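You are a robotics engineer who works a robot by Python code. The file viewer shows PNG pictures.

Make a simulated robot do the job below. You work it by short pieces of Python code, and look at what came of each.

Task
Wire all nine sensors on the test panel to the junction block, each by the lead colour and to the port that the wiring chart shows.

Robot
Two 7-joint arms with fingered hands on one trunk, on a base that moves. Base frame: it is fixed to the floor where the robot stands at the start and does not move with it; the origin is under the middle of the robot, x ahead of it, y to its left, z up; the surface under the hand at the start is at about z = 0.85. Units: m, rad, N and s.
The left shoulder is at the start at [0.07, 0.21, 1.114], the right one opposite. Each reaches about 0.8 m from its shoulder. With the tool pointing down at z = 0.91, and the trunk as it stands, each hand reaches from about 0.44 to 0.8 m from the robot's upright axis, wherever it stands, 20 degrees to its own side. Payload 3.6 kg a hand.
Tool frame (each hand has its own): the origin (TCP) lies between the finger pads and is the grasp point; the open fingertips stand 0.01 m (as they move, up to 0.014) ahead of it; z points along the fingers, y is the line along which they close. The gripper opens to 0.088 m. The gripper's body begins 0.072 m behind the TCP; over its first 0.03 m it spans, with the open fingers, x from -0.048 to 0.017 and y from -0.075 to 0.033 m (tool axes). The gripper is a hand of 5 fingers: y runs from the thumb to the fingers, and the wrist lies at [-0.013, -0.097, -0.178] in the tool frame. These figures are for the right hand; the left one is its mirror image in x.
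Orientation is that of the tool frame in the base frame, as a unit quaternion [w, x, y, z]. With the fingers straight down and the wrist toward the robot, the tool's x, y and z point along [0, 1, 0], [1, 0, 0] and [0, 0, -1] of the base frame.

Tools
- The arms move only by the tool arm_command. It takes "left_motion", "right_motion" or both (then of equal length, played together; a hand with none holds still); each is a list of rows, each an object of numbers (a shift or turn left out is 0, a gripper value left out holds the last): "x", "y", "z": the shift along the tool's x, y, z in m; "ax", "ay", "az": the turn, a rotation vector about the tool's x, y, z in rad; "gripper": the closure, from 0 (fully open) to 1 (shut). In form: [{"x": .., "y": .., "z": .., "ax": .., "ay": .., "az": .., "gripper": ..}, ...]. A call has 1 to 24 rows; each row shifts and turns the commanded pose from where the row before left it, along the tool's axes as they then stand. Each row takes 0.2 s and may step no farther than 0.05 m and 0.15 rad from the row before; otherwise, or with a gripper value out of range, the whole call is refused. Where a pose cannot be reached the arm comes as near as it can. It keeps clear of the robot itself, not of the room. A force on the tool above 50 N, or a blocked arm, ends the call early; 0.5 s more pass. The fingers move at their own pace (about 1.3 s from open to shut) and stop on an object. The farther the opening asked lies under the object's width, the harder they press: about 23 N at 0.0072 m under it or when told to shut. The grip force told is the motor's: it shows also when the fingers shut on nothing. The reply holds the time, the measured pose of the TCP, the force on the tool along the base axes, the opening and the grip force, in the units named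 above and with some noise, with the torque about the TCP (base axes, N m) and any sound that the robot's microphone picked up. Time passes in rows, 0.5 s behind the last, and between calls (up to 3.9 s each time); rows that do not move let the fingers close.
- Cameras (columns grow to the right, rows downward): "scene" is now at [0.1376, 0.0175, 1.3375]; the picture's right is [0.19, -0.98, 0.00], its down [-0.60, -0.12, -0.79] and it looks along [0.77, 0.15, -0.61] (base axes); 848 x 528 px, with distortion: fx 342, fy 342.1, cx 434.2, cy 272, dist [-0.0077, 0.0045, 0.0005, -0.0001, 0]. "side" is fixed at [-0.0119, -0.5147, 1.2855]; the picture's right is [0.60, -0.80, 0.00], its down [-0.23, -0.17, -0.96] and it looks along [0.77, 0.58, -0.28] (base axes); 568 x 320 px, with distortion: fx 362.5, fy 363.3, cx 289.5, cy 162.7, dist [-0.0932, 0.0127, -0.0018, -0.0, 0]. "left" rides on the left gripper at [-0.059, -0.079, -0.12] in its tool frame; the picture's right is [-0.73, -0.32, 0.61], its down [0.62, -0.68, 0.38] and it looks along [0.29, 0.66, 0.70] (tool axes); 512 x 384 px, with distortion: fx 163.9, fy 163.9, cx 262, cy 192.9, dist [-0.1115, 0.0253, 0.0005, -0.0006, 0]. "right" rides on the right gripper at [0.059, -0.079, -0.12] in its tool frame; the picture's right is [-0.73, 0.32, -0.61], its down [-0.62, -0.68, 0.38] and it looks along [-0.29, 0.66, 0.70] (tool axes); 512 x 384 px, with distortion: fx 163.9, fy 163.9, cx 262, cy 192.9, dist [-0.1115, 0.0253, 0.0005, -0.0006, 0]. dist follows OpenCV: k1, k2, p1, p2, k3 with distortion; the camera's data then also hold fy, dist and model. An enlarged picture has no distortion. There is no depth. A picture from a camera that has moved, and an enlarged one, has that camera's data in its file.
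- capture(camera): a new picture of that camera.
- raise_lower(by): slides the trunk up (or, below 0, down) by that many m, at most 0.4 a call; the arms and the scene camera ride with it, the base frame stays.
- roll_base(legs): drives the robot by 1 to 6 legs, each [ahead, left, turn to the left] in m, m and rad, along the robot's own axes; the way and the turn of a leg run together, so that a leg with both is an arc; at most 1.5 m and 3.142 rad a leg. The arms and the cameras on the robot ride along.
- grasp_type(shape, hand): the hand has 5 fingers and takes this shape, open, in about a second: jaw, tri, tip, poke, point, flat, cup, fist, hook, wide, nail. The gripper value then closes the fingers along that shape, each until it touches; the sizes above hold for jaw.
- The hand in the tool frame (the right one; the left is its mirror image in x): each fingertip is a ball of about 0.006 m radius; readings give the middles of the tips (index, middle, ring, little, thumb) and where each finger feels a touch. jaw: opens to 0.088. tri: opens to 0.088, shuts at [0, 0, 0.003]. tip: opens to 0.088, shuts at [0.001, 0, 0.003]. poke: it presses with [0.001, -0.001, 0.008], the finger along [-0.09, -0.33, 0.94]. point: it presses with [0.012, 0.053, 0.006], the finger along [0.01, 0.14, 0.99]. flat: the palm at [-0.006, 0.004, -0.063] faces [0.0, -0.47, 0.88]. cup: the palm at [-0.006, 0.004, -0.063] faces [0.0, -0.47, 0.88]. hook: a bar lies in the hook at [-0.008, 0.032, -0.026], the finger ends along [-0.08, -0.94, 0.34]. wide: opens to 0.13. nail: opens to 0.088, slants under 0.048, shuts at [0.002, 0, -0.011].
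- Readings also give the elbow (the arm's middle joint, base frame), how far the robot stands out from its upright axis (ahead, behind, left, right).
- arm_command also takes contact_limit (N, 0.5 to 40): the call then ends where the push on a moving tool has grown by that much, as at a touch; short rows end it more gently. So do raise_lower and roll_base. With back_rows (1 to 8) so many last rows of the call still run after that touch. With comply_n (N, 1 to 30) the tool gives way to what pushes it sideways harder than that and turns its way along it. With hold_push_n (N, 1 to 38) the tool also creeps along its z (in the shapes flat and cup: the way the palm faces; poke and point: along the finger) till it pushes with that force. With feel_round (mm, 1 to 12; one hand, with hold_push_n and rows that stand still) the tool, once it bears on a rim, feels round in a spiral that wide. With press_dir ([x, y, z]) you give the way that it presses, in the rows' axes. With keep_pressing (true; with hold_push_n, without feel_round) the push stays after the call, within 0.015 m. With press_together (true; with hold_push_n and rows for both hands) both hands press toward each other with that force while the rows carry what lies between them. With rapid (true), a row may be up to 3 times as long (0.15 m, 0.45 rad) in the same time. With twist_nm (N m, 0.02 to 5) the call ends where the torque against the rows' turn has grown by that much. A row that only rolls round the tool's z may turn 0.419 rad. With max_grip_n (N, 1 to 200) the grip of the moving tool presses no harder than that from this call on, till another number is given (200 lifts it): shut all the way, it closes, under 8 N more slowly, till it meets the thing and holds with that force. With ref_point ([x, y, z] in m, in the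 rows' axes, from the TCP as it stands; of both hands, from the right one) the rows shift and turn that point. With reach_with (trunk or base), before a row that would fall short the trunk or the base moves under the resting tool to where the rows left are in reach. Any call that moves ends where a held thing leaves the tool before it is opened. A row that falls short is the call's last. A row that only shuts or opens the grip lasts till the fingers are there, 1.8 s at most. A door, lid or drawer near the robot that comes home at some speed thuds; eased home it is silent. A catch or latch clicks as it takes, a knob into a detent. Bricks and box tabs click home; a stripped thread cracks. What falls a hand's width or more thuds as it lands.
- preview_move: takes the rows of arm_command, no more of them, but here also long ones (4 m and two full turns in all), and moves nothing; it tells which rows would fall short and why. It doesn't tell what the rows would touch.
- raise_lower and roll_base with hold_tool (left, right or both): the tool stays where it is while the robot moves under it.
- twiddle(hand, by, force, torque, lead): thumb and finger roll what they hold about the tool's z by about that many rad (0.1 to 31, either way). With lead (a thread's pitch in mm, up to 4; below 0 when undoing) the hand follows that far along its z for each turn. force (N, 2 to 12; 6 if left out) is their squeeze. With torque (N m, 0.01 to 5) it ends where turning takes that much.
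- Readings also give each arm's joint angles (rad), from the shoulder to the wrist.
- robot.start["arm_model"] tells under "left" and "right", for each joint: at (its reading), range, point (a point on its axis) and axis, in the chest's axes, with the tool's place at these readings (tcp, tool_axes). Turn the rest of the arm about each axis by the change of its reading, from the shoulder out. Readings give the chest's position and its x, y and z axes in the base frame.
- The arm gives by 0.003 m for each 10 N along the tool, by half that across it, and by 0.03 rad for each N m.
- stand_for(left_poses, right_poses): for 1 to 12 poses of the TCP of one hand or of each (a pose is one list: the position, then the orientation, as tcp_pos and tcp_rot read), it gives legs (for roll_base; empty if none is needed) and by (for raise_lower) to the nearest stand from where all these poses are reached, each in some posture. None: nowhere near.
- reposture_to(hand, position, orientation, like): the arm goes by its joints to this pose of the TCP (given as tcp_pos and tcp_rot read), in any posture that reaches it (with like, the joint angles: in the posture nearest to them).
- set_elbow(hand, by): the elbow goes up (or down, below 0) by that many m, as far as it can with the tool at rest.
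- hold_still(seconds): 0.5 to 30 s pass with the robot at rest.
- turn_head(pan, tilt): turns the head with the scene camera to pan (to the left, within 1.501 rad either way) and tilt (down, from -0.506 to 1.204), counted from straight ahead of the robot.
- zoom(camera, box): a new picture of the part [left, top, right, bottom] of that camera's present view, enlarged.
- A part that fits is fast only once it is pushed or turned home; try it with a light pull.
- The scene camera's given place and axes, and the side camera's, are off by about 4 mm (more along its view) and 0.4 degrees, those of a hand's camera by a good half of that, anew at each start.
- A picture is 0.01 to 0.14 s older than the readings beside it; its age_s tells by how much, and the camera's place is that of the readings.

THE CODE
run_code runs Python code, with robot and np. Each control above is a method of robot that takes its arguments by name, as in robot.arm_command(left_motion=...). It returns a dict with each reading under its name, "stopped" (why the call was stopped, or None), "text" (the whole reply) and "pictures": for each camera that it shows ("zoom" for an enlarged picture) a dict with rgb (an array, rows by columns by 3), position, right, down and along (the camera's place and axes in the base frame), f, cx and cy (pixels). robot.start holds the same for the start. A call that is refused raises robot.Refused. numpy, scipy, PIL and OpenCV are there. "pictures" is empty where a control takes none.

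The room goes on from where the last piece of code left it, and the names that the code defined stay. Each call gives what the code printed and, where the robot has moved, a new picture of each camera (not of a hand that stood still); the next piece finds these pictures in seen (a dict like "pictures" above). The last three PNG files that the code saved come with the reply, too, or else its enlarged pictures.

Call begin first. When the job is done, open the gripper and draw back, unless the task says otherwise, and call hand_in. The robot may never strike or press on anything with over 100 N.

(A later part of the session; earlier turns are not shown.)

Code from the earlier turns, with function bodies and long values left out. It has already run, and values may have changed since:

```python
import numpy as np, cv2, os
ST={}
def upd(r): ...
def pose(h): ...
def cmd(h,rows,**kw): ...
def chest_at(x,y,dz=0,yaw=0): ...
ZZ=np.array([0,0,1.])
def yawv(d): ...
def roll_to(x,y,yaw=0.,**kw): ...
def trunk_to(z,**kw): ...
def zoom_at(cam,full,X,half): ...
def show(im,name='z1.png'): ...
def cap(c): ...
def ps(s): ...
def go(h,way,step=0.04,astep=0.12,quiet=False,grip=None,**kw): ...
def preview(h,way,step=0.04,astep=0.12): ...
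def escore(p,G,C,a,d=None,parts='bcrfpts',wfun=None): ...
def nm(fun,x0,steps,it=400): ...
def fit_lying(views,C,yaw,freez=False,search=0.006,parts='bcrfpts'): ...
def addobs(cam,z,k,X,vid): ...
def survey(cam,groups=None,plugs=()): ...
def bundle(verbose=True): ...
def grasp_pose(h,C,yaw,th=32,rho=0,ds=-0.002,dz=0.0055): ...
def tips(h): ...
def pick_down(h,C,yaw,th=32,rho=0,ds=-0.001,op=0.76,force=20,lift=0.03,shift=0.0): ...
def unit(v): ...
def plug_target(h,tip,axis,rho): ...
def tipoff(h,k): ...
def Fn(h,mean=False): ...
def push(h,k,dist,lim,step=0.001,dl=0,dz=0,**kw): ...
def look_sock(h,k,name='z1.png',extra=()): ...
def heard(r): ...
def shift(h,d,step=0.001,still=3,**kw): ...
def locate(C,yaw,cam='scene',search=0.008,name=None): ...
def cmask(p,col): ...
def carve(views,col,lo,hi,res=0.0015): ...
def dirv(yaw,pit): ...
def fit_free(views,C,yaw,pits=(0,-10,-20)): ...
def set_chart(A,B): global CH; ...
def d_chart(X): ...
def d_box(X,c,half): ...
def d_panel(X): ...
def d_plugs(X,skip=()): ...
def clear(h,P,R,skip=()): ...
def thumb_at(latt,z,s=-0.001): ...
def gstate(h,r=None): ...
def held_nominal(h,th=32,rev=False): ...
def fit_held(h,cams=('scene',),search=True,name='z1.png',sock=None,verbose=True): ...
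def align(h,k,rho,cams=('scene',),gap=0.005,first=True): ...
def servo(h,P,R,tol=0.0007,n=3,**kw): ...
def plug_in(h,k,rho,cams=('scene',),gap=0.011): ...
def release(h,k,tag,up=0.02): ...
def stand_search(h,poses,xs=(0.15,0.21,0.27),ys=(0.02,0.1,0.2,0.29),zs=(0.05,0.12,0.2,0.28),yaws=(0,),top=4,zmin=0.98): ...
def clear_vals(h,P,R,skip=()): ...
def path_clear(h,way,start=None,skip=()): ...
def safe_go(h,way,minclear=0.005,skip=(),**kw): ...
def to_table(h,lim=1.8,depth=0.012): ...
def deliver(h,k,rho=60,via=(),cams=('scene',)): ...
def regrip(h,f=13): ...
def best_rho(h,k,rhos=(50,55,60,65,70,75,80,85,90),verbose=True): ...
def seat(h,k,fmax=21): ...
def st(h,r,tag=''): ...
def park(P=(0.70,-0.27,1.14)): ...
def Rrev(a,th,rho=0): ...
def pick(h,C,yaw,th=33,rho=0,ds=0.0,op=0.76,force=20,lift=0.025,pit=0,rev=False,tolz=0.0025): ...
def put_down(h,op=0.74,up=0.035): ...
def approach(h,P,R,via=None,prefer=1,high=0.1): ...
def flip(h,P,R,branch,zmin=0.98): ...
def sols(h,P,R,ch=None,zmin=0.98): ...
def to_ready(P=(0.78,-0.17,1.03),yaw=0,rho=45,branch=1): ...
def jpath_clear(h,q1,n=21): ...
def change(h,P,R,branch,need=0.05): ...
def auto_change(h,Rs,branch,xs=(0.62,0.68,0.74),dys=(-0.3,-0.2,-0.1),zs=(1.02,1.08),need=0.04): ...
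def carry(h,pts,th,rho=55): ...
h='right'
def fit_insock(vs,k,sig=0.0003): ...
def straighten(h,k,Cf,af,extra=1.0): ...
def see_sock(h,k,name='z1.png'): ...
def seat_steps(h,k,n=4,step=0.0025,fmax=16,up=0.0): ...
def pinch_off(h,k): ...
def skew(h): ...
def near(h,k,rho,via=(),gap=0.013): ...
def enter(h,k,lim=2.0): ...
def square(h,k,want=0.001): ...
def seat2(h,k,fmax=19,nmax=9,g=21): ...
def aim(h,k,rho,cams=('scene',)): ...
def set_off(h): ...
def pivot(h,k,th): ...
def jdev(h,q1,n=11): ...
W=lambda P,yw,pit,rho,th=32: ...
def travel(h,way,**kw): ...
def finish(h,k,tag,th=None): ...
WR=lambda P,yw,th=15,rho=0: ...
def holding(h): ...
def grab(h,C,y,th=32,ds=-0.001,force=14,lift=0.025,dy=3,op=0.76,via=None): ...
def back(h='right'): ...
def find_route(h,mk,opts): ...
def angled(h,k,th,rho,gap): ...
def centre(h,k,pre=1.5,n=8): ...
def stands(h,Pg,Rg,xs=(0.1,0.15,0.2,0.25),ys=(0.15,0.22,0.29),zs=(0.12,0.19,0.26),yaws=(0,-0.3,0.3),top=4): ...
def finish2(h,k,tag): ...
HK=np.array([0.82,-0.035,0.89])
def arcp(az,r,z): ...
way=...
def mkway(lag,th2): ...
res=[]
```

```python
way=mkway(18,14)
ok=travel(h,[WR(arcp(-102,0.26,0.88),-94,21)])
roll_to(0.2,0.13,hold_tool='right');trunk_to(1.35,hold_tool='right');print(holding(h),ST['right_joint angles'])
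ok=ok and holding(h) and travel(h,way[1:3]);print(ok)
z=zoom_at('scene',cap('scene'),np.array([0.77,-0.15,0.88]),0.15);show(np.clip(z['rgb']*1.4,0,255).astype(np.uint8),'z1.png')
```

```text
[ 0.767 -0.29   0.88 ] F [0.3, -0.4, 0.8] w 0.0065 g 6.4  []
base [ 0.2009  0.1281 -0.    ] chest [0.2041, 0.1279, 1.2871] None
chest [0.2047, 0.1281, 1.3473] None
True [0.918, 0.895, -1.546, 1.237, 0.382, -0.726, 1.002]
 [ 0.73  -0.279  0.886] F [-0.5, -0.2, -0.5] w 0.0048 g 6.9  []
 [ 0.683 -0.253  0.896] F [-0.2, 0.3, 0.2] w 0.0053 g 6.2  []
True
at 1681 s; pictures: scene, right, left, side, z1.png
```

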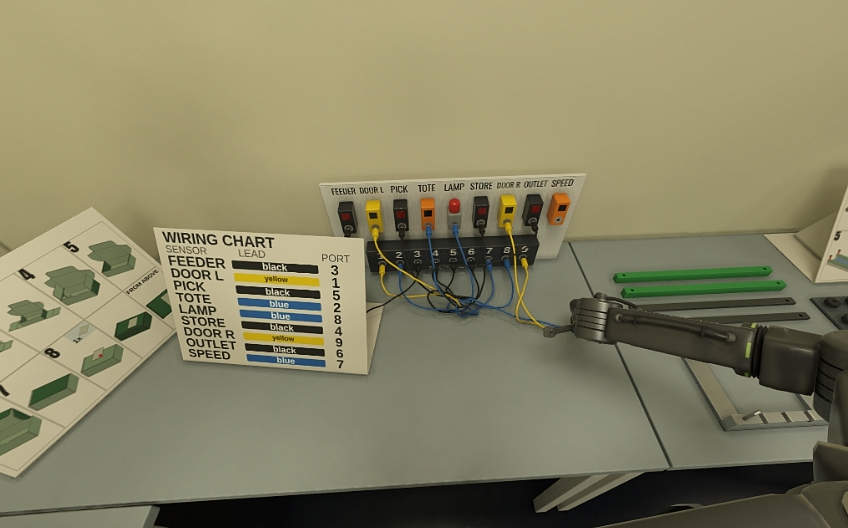

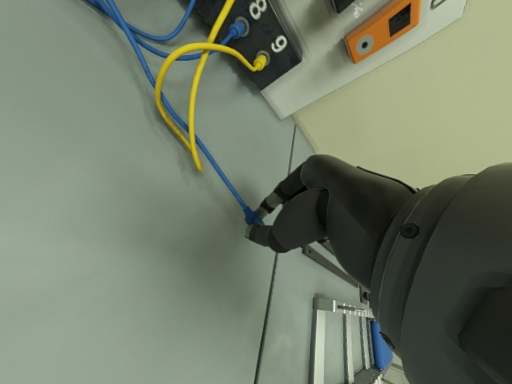

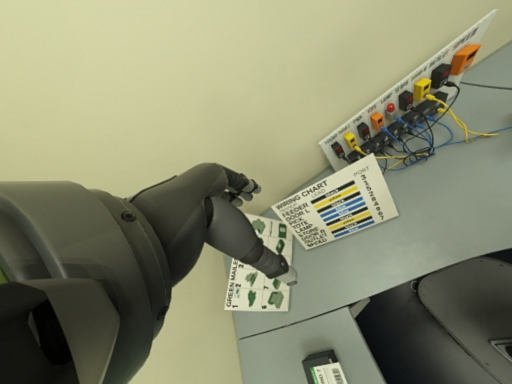

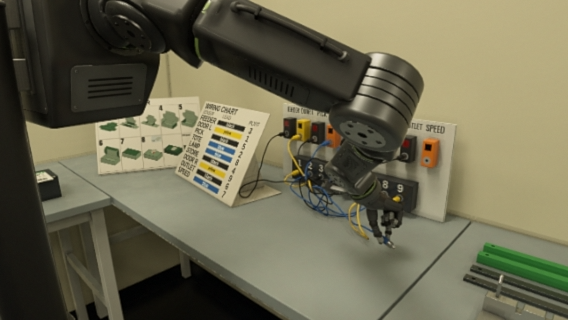

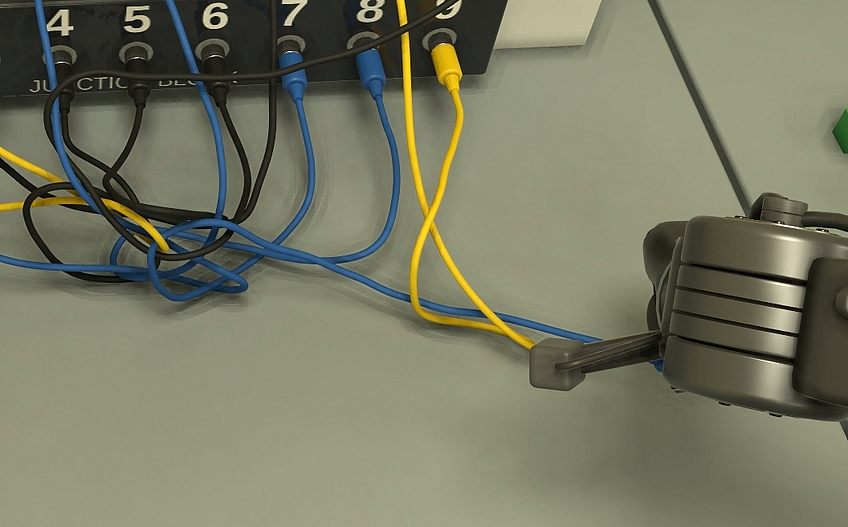

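```python
roll_to(0.11,0.2,hold_tool='right');gstate(h)
ok=holding(h) and travel(h,way[3:5]);print(ok);gstate(h)
z=zoom_at('scene',cap('scene'),np.array([0.74,-0.13,0.88]),0.16);show(np.clip(z['rgb']*1.4,0,255).astype(np.uint8),'z1.png')
```

```text
base [0.1119 0.2015 0.001 ] chest [0.1156, 0.1993, 1.3499] None
w 0.0044 g 6.5 F [0.0, -0.1, -0.3] tips [[0.0011, 0.0098, 0.0039], [-0.0072, -0.0023, -0.0488], [0.0009, -0.0117, 0.003]] touch None
 [ 0.639 -0.215  0.907] F [1.5, -0.2, -1.0] w 0.0046 g 6.1  []
 [ 0.607 -0.166  0.91 ] F [0.3, -0.3, -0.2] w 0.0059 g 6.5  []
True
w 0.0059 g 6.5 F [0.3, -0.3, -0.2] tips [[0.0013, 0.0102, 0.0035], [-0.0072, -0.0023, -0.0488], [0.0004, -0.0106, 0.0024]] touch None
at 1687 s; pictures: scene, right, left, side, z1.png
```

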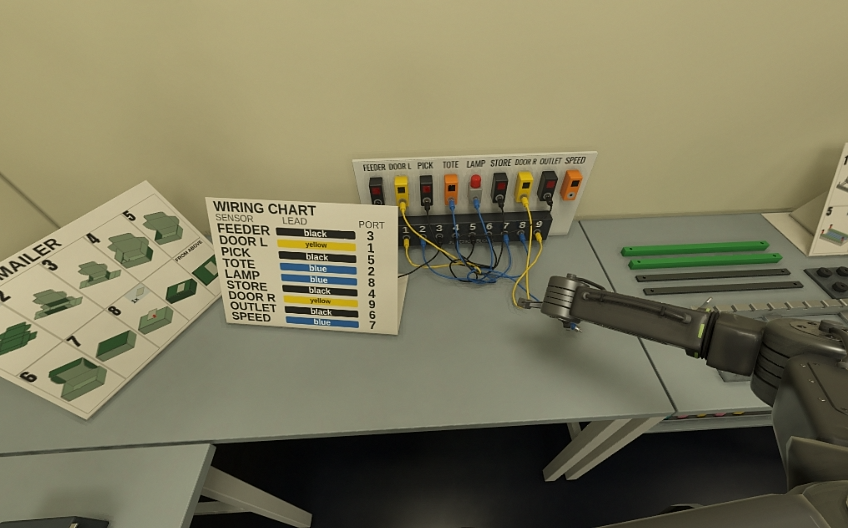

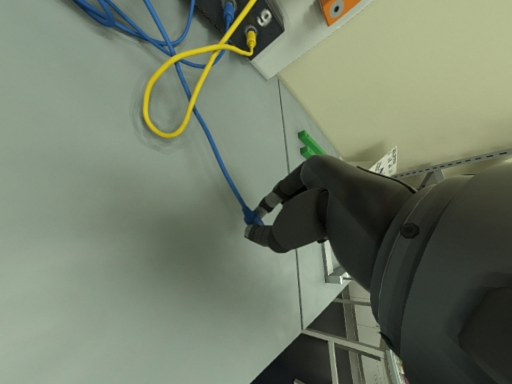

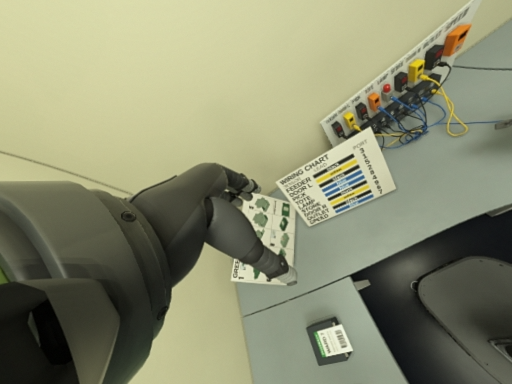

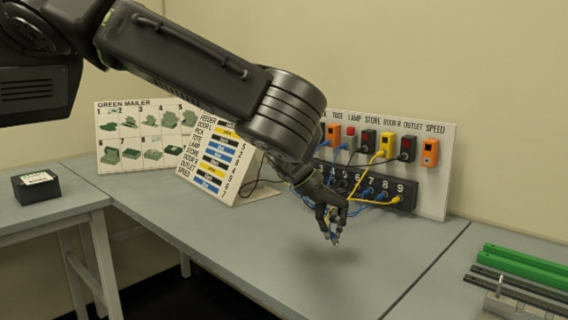

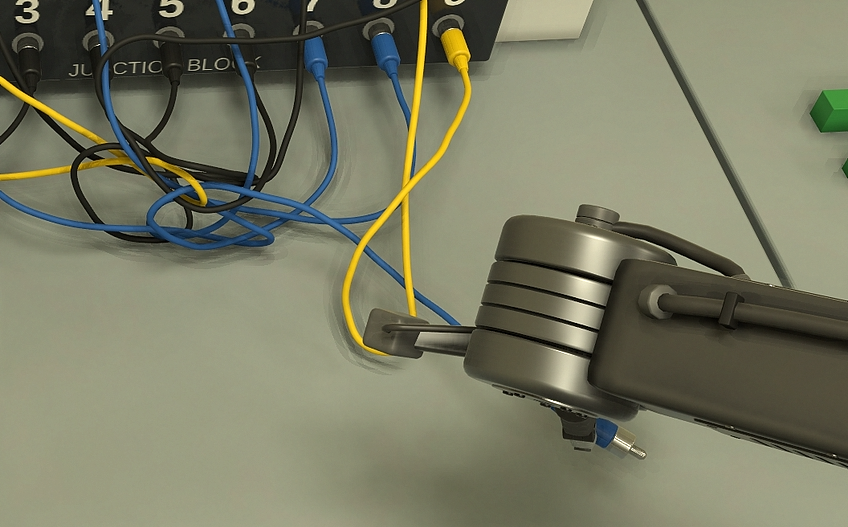

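```python
ok=travel(h,[WR(arcp(-160,0.25,0.915),-142,12),WR(arcp(-172,0.25,0.915),-152,12)]);print(ok);gstate(h)
z=zoom_at('scene',cap('scene'),np.array([0.74,-0.09,0.88]),0.16);show(np.clip(z['rgb']*1.4,0,255).astype(np.uint8),'z1.png')
```

```text
[ 0.586 -0.121  0.914] F [0.6, -0.1, -1.5] w 0.0058 g 6.7  []
 [ 0.573 -0.07   0.916] F [-1.4, 0.2, 1.4] w 0.0046 g 6.2  []
True
w 0.0046 g 6.2 F [-1.4, 0.2, 1.4] tips [[0.0013, 0.0097, 0.0038], [-0.0072, -0.0023, -0.0488], [0.0008, -0.0106, 0.0039]] touch None
at 1689 s; pictures: scene, right, side, z1.png
```

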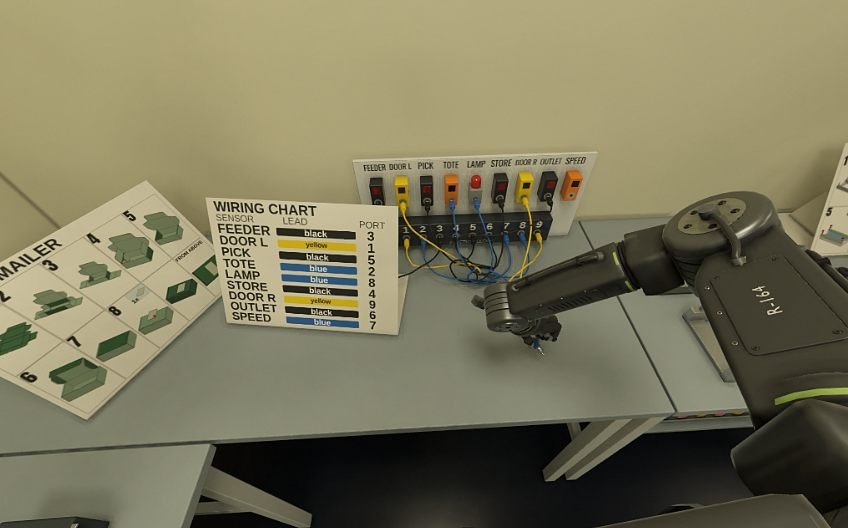

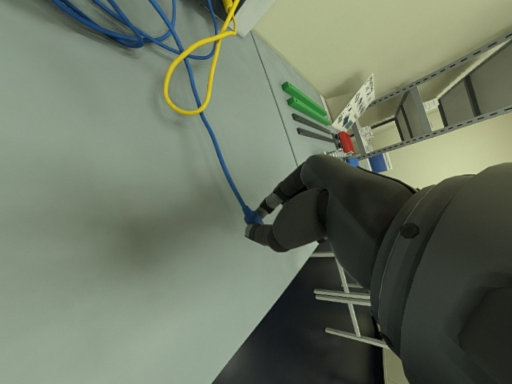

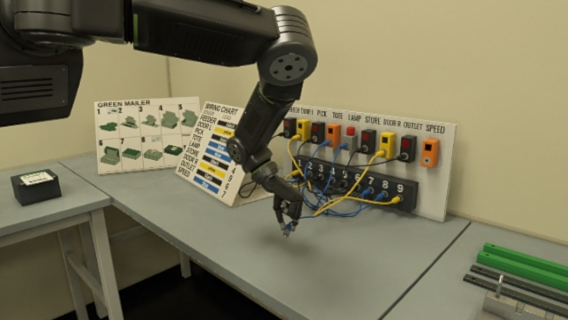

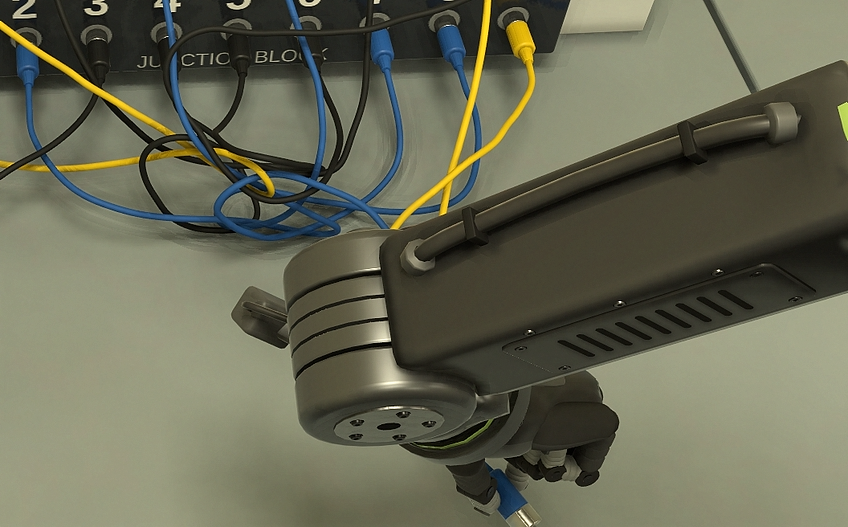

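```python
print(ST['right_joint angles'])
mk=lambda y1,y2,t:[WR(arcp(-184,0.25,0.92),y1,t),WR(arcp(-196,0.25,0.92),y2,t)]
w2=find_route(h,mk,[(-162,-172,12),(-155,-160,12),(-152,-152,8),(-165,-180,5)])
if w2: ok=travel(h,w2);print(ok);gstate(h)
z=zoom_at('side',cap('side'),np.array([0.74,-0.07,0.88]),0.16);show(cv2.resize(np.clip(z['rgb']*1.4,0,255).astype(np.uint8),None,fx=1.6,fy=1.6),'z1.png')
```

```text
[1.445, 0.564, -2.283, 1.646, 0.998, -1.415, 2.386]
(-162, -172, 12) OK [0.103 0.27  0.218 0.058]
 [ 0.569 -0.016  0.92 ] F [0.5, -1.0, 0.2] w 0.0062 g 6.2  []
 [0.58  0.034 0.92 ] F [0.0, -0.3, -1.0] w 0.0049 g 6.4  []
True
w 0.0049 g 6.4 F [0.0, -0.3, -1.0] tips [[0.0012, 0.01, 0.0041], [-0.0072, -0.0023, -0.0488], [0.0025, -0.0108, 0.0017]] touch None
at 1692 s; pictures: scene, right, side, z1.png
```

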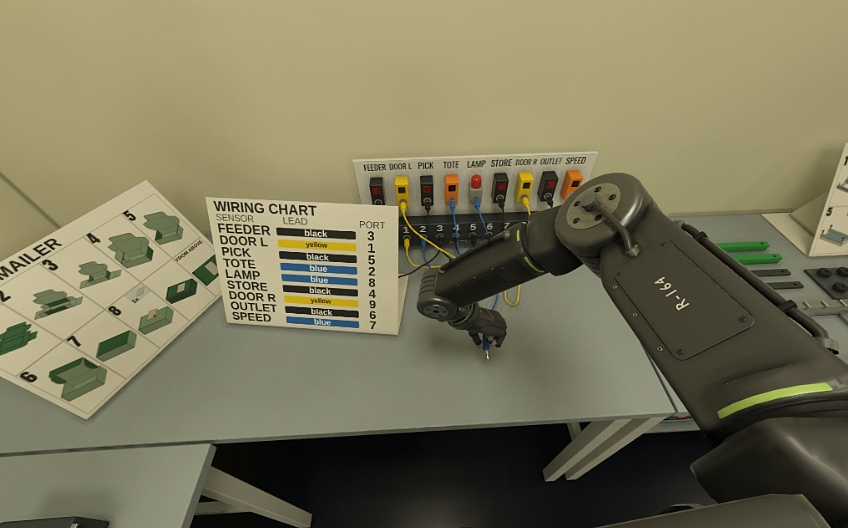

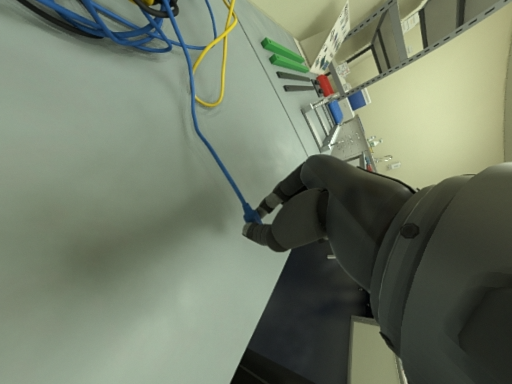

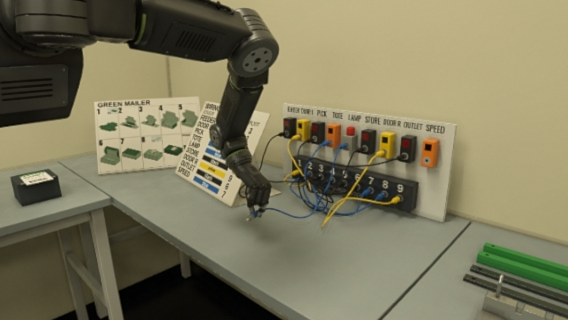

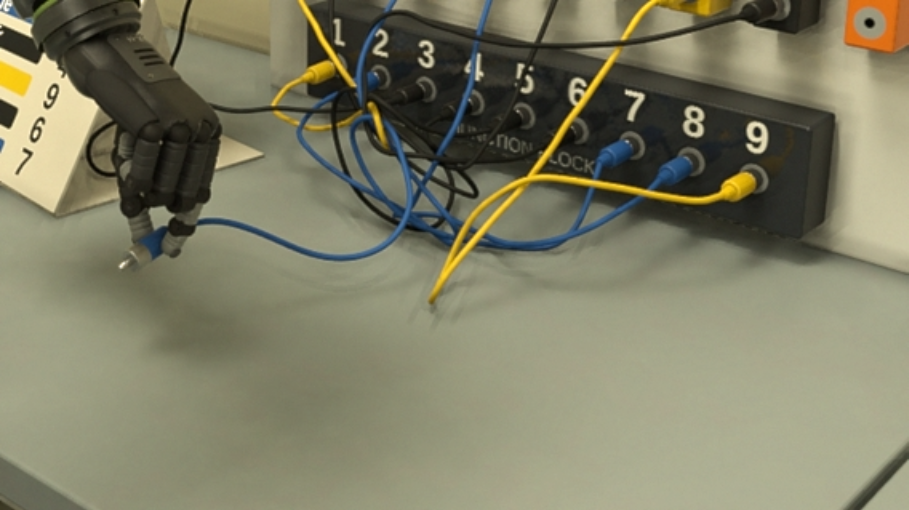

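```python
def mkw(t):
    return [WR([0.61,0.01,1.0],-165,t),WR([0.64,-0.08,1.06],-148,t),WR([0.67,-0.18,1.07],-130,t),WR([0.685,-0.25,1.075],-120,t),WR([0.685,-0.32,1.09],-115,t)]
res=[]
for bx,by in ((0.11,0.2),(0.16,0.2),(0.16,0.1),(0.11,0.1)):
  for dz in (0.236,0.30,0.36):
    for t in (-8,2,12):
        ms=[]
        for w in mkw(t):
            s=sols(h,w[0],w[1],chest_at(bx,by,dz))[0];ms.append(-1 if s is None else s[1])
        res.append((round(min(ms),2),bx,by,dz,t,np.round(ms,2)))
res.sort(key=lambda r:-r[0])
for r_ in res[:14]: print(r_)
print([r_ for r_ in res if r_[1:4]==(0.11,0.2,0.236)])
```

```text
(np.float64(0.14), 0.11, 0.2, 0.36, 2, array([0.14, 0.22, 0.46, 0.69, 0.81]))
(np.float64(0.12), 0.11, 0.1, 0.36, 2, array([0.12, 0.16, 0.33, 0.5 , 0.67]))
(np.float64(0.1), 0.11, 0.2, 0.236, 2, array([0.1 , 0.11, 0.3 , 0.48, 0.62]))
(np.float64(0.1), 0.11, 0.2, 0.3, 2, array([0.1 , 0.16, 0.39, 0.6 , 0.72]))
(np.float64(0.1), 0.11, 0.2, 0.36, -8, array([0.1 , 0.24, 0.58, 0.82, 0.81]))
(np.float64(0.1), 0.11, 0.2, 0.36, 12, array([0.1 , 0.17, 0.35, 0.56, 0.7 ]))
(np.float64(0.1), 0.16, 0.2, 0.36, 2, array([0.1 , 0.15, 0.39, 0.63, 0.82]))
(np.float64(0.1), 0.16, 0.2, 0.36, 12, array([0.1 , 0.12, 0.28, 0.49, 0.65]))
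(np.float64(0.1), 0.16, 0.1, 0.36, 2, array([0.1 , 0.12, 0.26, 0.44, 0.61]))
(np.float64(0.1), 0.11, 0.1, 0.3, 2, array([0.1 , 0.14, 0.28, 0.42, 0.55]))
(np.float64(0.09), 0.11, 0.2, 0.3, 12, array([0.09, 0.12, 0.29, 0.46, 0.61]))
(np.float64(0.09), 0.16, 0.1, 0.236, 2, array([0.09, 0.1 , 0.17, 0.31, 0.44]))
(np.float64(0.09), 0.16, 0.1, 0.3, 2, array([0.09, 0.1 , 0.21, 0.36, 0.5 ]))
(np.float64(0.09), 0.11, 0.1, 0.236, 2, array([0.09, 0.12, 0.23, 0.36, 0.47]))
[(np.float64(0.1), 0.11, 0.2, 0.236, 2, array([0.1 , 0.11, 0.3 , 0.48, 0.62])), (np.float64(0.08), 0.11, 0.2, 0.236, -8, array([0.08, 0.14, 0.41, 0.62, 0.7 ])), (np.float64(0.05), 0.11, 0.2, 0.236, 12, array([0.05, 0.06, 0.23, 0.37, 0.49]))]
at 1692 s; pictures: none, as the robot has not moved
```

```python
w3=mkw(4)
print(preview(h,w3)[:200],path_clear(h,w3))
ok=travel(h,w3[:3]);print(ok)
r=upd(robot.hold_still(seconds=0.8));gstate(h)
z=zoom_at('side',cap('side'),np.array([0.76,-0.09,0.95]),0.16);show(cv2.resize(np.clip(z['rgb']*1.4,0,255).astype(np.uint8),None,fx=1.6,fy=1.6),'z1.png')
z=zoom_at('scene',cap('scene'),np.array([0.78,-0.09,0.93]),0.16);show(np.clip(z['rgb']*1.4,0,255).astype(np.uint8),'z2.png')
```

```text
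every row is in reach
right fingertips at the last pose, as now bent (base frame): [[0.693, -0.325, 1.086], [0.68, -0.324, 1.139], [0.673, -0.336, 1.146], [0.668, -0.344, 1.151], [0.675, -0.314, 1.088 [0.1063 0.181  0.163  0.0689]
 [0.61  0.009 1.   ] F [-1.3, -0.6, 0.0] w 0.0049 g 6.4  []
 [ 0.642 -0.08   1.06 ] F [0.3, -0.8, 0.2] w 0.0059 g 6.2  []
 [ 0.668 -0.179  1.07 ] F [0.4, -0.3, -0.8] w 0.0061 g 6.4  []
True
w 0.0061 g 6.2 F [-0.7, -0.5, 0.2] tips [[-0.0003, 0.0104, 0.004], [-0.0072, -0.0023, -0.0488], [0.0002, -0.0108, 0.0016]] touch None
at 1699 s; pictures: scene, right, side, z1.png, z2.png
```

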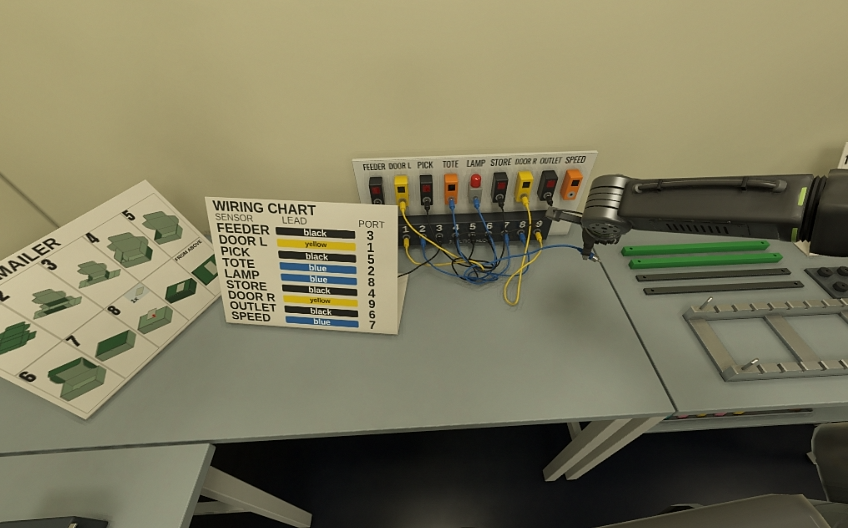

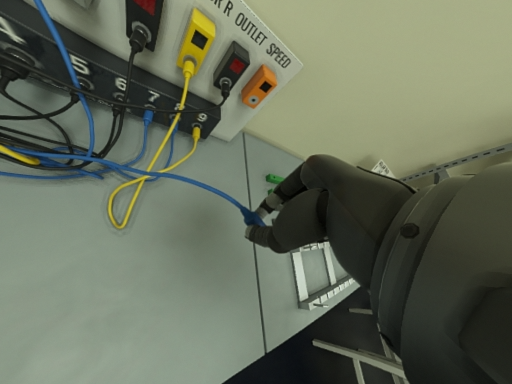

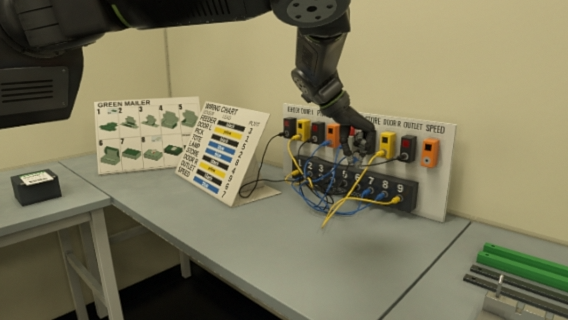

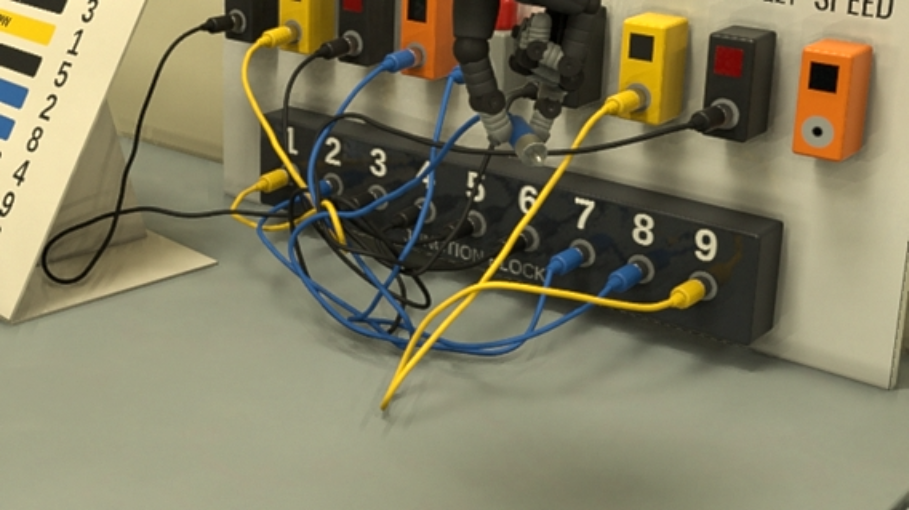

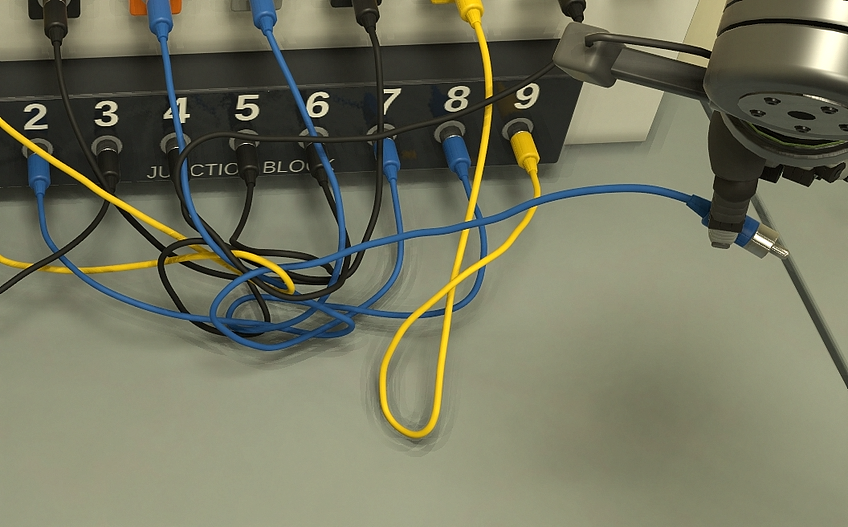

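```python
def Fm():
    r=cmd(h,[{},{},{},{}]);return np.array(ST[h+'_force'])
F0=Fm();print(F0)
for i,(yy,zz) in enumerate([(-0.205,1.075),(-0.23,1.08),(-0.25,1.085),(-0.27,1.09),(-0.29,1.095),(-0.31,1.10)]):
    r=safe_go(h,[WR([0.675,yy,zz],-122,8)],step=0.008,quiet=True)
    F=Fm();print(yy,F,'w %.4f'%ST[h+'_width'],heard(r))
    if np.linalg.norm(F-F0)>2.3 or not holding(h): break
z=zoom_at('side',cap('side'),np.array([0.76,-0.12,0.97]),0.18);show(cv2.resize(np.clip(z['rgb']*1.4,0,255).astype(np.uint8),None,fx=1.6,fy=1.6),'z1.png')
z=zoom_at('scene',cap('scene'),np.array([0.78,-0.11,0.95]),0.18);show(np.clip(z['rgb']*1.4,0,255).astype(np.uint8),'z2.png')
```

```text
[ 0.7  1.2 -0.5]
-0.205 [ 0.4  1.2 -0.7] w 0.0061 []
-0.23 [ 0.2 -0.5 -0.7] w 0.0081 []
-0.25 [ 0.1  0.5 -1.2] w 0.0081 []
-0.27 [-0.3  0.5 -1.8] w 0.0082 []
-0.29 [-0.1  2.5 -1.5] w 0.0070 []
-0.31 [0.4 1.7 0.4] w 0.0053 []
at 1716 s; pictures: scene, right, side, z1.png, z2.png
```

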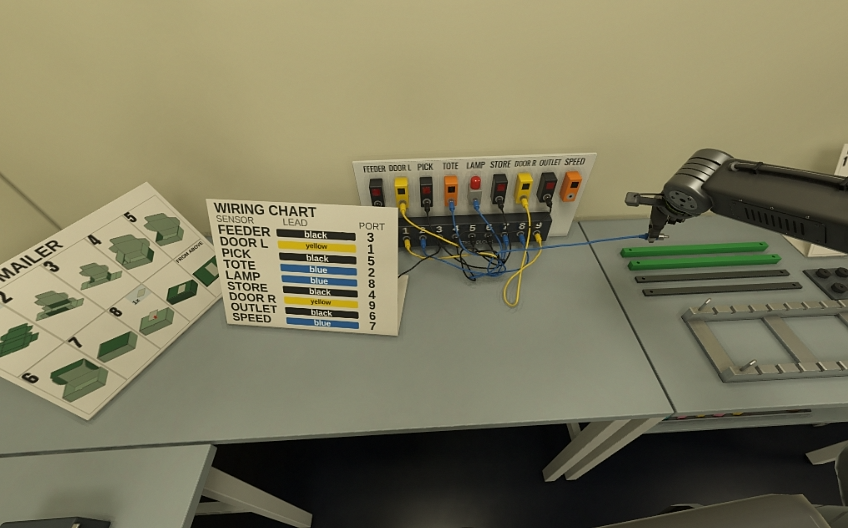

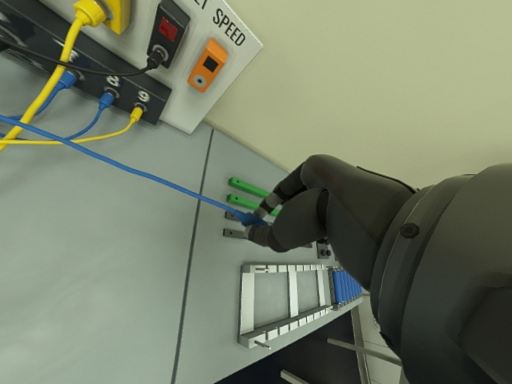

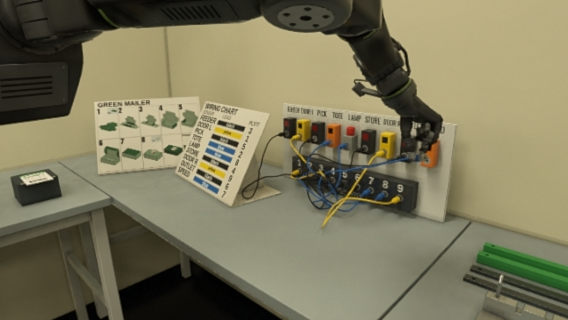

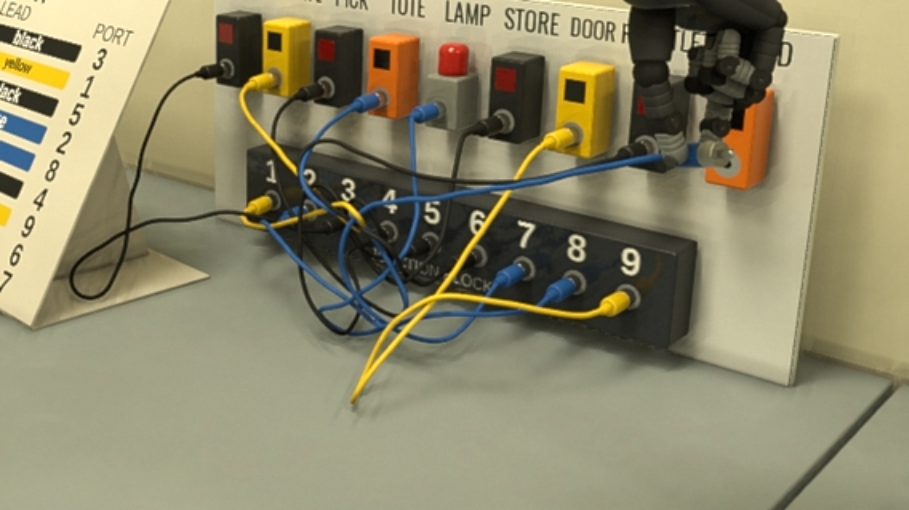

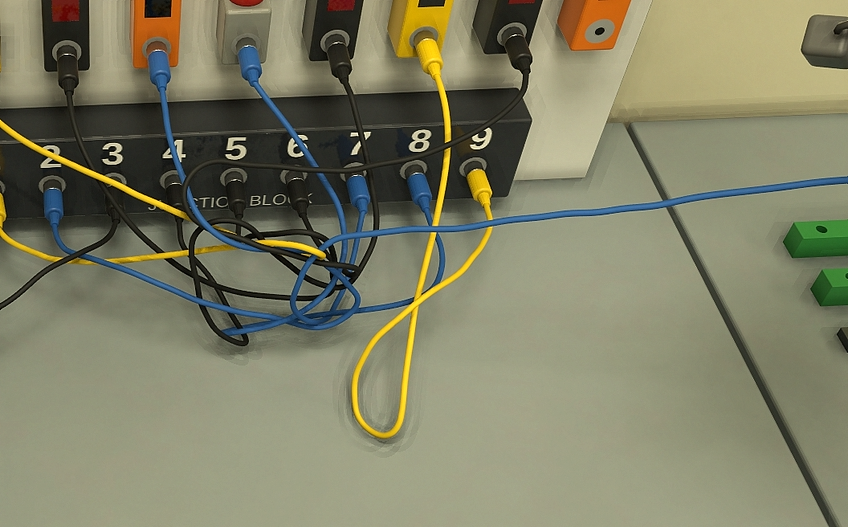

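```python
for i,(yy,zz) in enumerate([(-0.32,1.11),(-0.33,1.12)]):
    r=safe_go(h,[WR([0.675,yy,zz],-118,12)],step=0.006,quiet=True)
    F=Fm();print(yy,F,'w %.4f'%ST[h+'_width'],heard(r))
    if np.linalg.norm(F)>3 or not holding(h): break
z=zoom_at('scene',cap('scene'),np.array([0.78,-0.11,0.95]),0.18);show(np.clip(z['rgb']*1.4,0,255).astype(np.uint8),'z2.png')
ok=travel(h,[WR([0.66,-0.25,1.09],-125,10),WR([0.62,-0.16,1.06],-140,8),WR([0.575,-0.07,1.0],-158,8)]);print(ok)
z=zoom_at('side',cap('side'),np.array([0.68,-0.07,0.95]),0.18);show(cv2.resize(np.clip(z['rgb']*1.4,0,255).astype(np.uint8),None,fx=1.6,fy=1.6),'z1.png')
```

```text
-0.32 [ 0.2  1.3 -1.5] w 0.0054 []
-0.33 [ 0.1  1.3 -1.2] w 0.0055 []
 [ 0.658 -0.25   1.089] F [-0.8, -0.2, -0.7] w 0.0069 g 6.4  []
 [ 0.619 -0.161  1.06 ] F [-0.2, -0.2, -0.7] w 0.0047 g 5.8  []
 [ 0.576 -0.07   1.002] F [0.7, 0.6, -1.2] w 0.005 g 6.3  []
True
at 1731 s; pictures: scene, right, side, z2.png, z1.png
```

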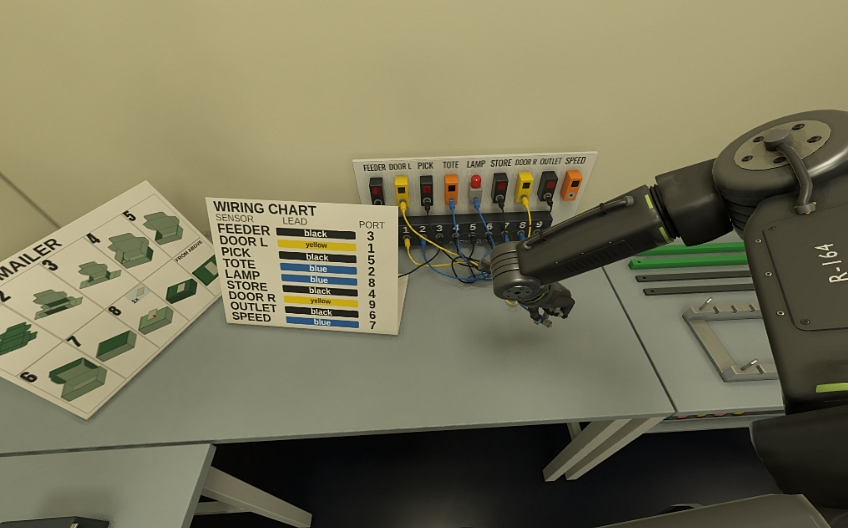

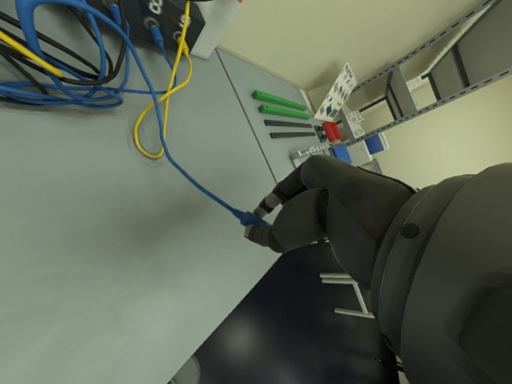

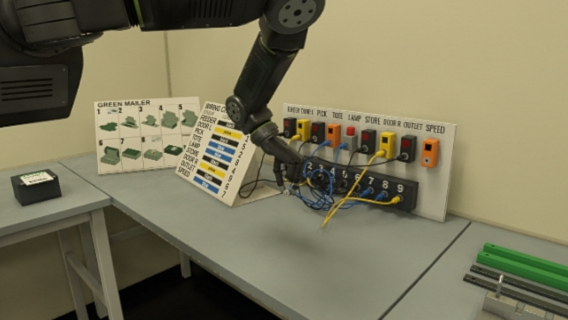

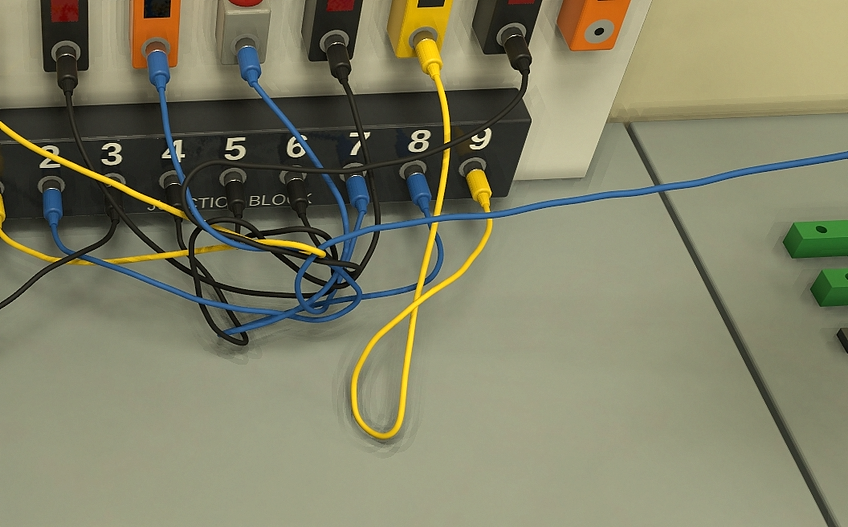

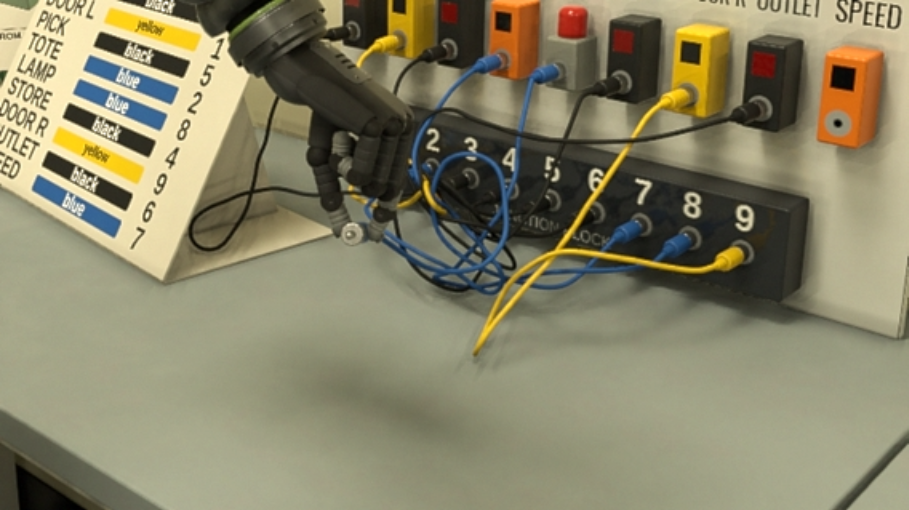

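```python
mk=lambda y1,y2,t:[WR([0.565,-0.005,0.94],y1,t),WR([0.565,0.025,0.885],y2,t),WR([0.565,0.025,0.872],y2,t)]
w2=find_route(h,mk,[(-172,-180,8),(-168,-175,8),(-165,-170,5)])
if w2:
    print(preview(h,w2+[(w2[-1][0]-ZZ*0.015,w2[-1][1])])[:200])
    ok=travel(h,w2);print(ok)
z=zoom_at('side',cap('side'),np.array([0.57,0.025,0.875]),0.06);show(cv2.resize(np.clip(z['rgb']*1.4,0,255).astype(np.uint8),None,fx=1.6,fy=1.6),'z1.png')
```

```text
(-172, -180, 8) OK [0.109 0.277 0.227 0.013]
every row is in reach
right fingertips at the last pose, as now bent (base frame): [[0.568, 0.016, 0.851], [0.567, 0.028, 0.905], [0.553, 0.029, 0.913], [0.544, 0.03, 0.918], [0.568, 0.037, 0.853]]
 [ 0.567 -0.004  0.941] F [0.4, 0.6, -0.5] w 0.0063 g 6.2  []
 [0.564 0.026 0.883] F [0.4, -0.4, -0.4] w 0.0061 g 6.4  []
 [0.567 0.023 0.872] F [0.0, -0.3, -0.5] w 0.0047 g 6.5  []
True
at 1736 s; pictures: scene, right, side, z1.png
```

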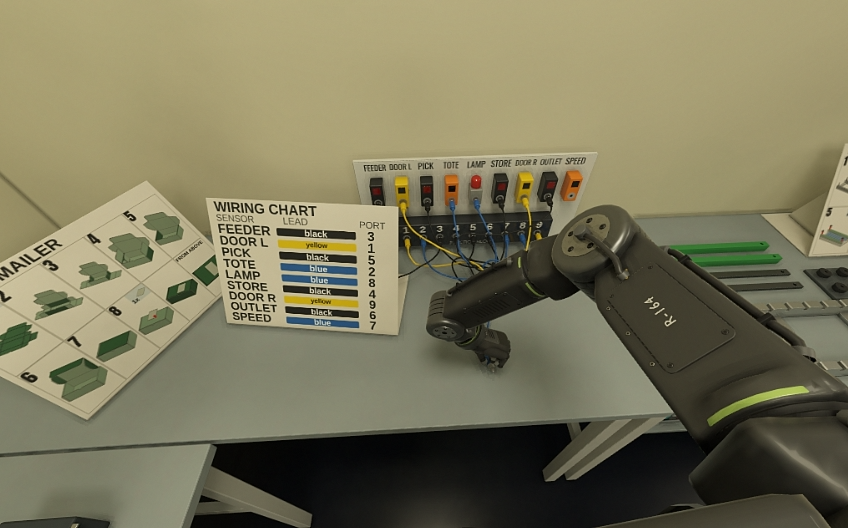

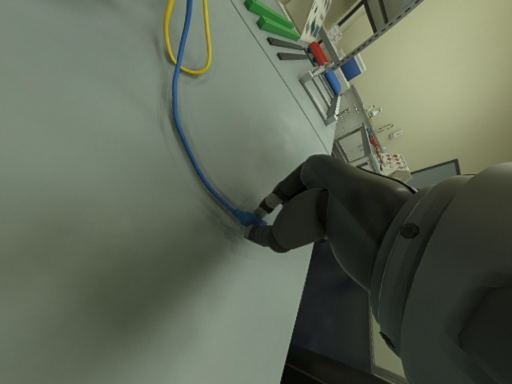

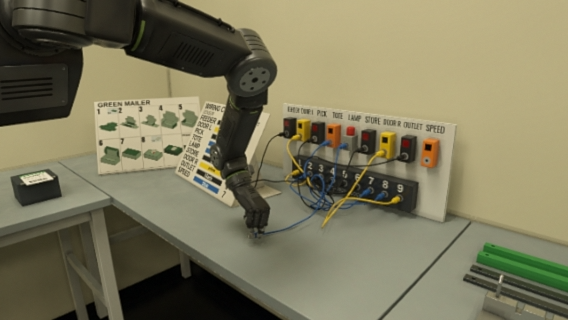

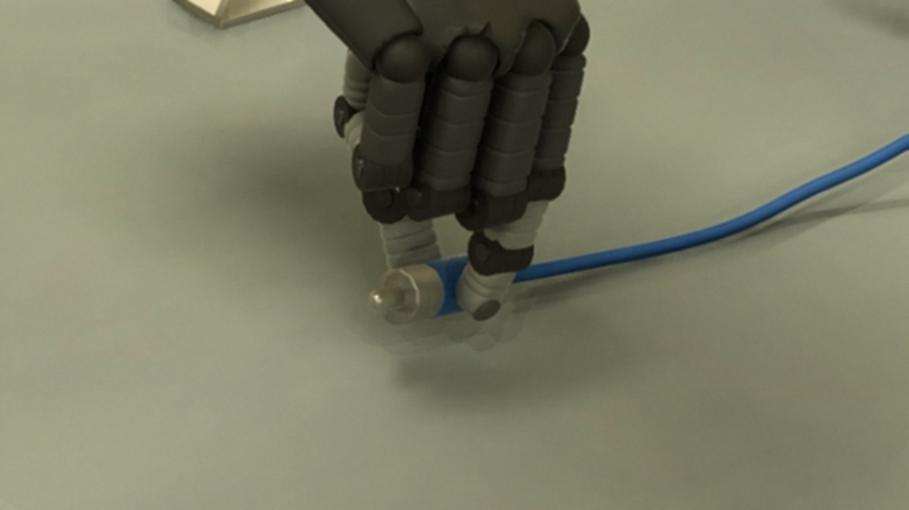

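```python
r=to_table(h,depth=0.016);print('tips z',tips(h)[[0,4],2],r['stopped'])
p,R=pose(h)
if tips(h)[[0,4],2].mean()<0.8625:
    cmd(h,[{'gripper':0.5},{},{}]);gstate(h)
    r=go(h,[(p+ZZ*0.012,R)],step=0.004,quiet=True)
    z=zoom_at('side',cap('side'),np.array([0.57,0.025,0.865]),0.06);show(cv2.resize(np.clip(z['rgb']*1.4,0,255).astype(np.uint8),None,fx=1.6,fy=1.6),'z1.png')
```

```text
tips z [0.8605 0.862 ] stopped in row 11 (right hand): the force on the tool changed by as much as was asked; the commanded pose now lies on the row's line, as far along as the tool got
w 0.0441 g 0.0 F [0.2, 0.1, -0.2] tips [[-0.0005, 0.0282, 0.0035], [-0.0074, -0.0027, -0.0401], [0.0006, -0.0287, 0.0032]] touch None
at 1741 s; pictures: scene, right, side, z1.png
```

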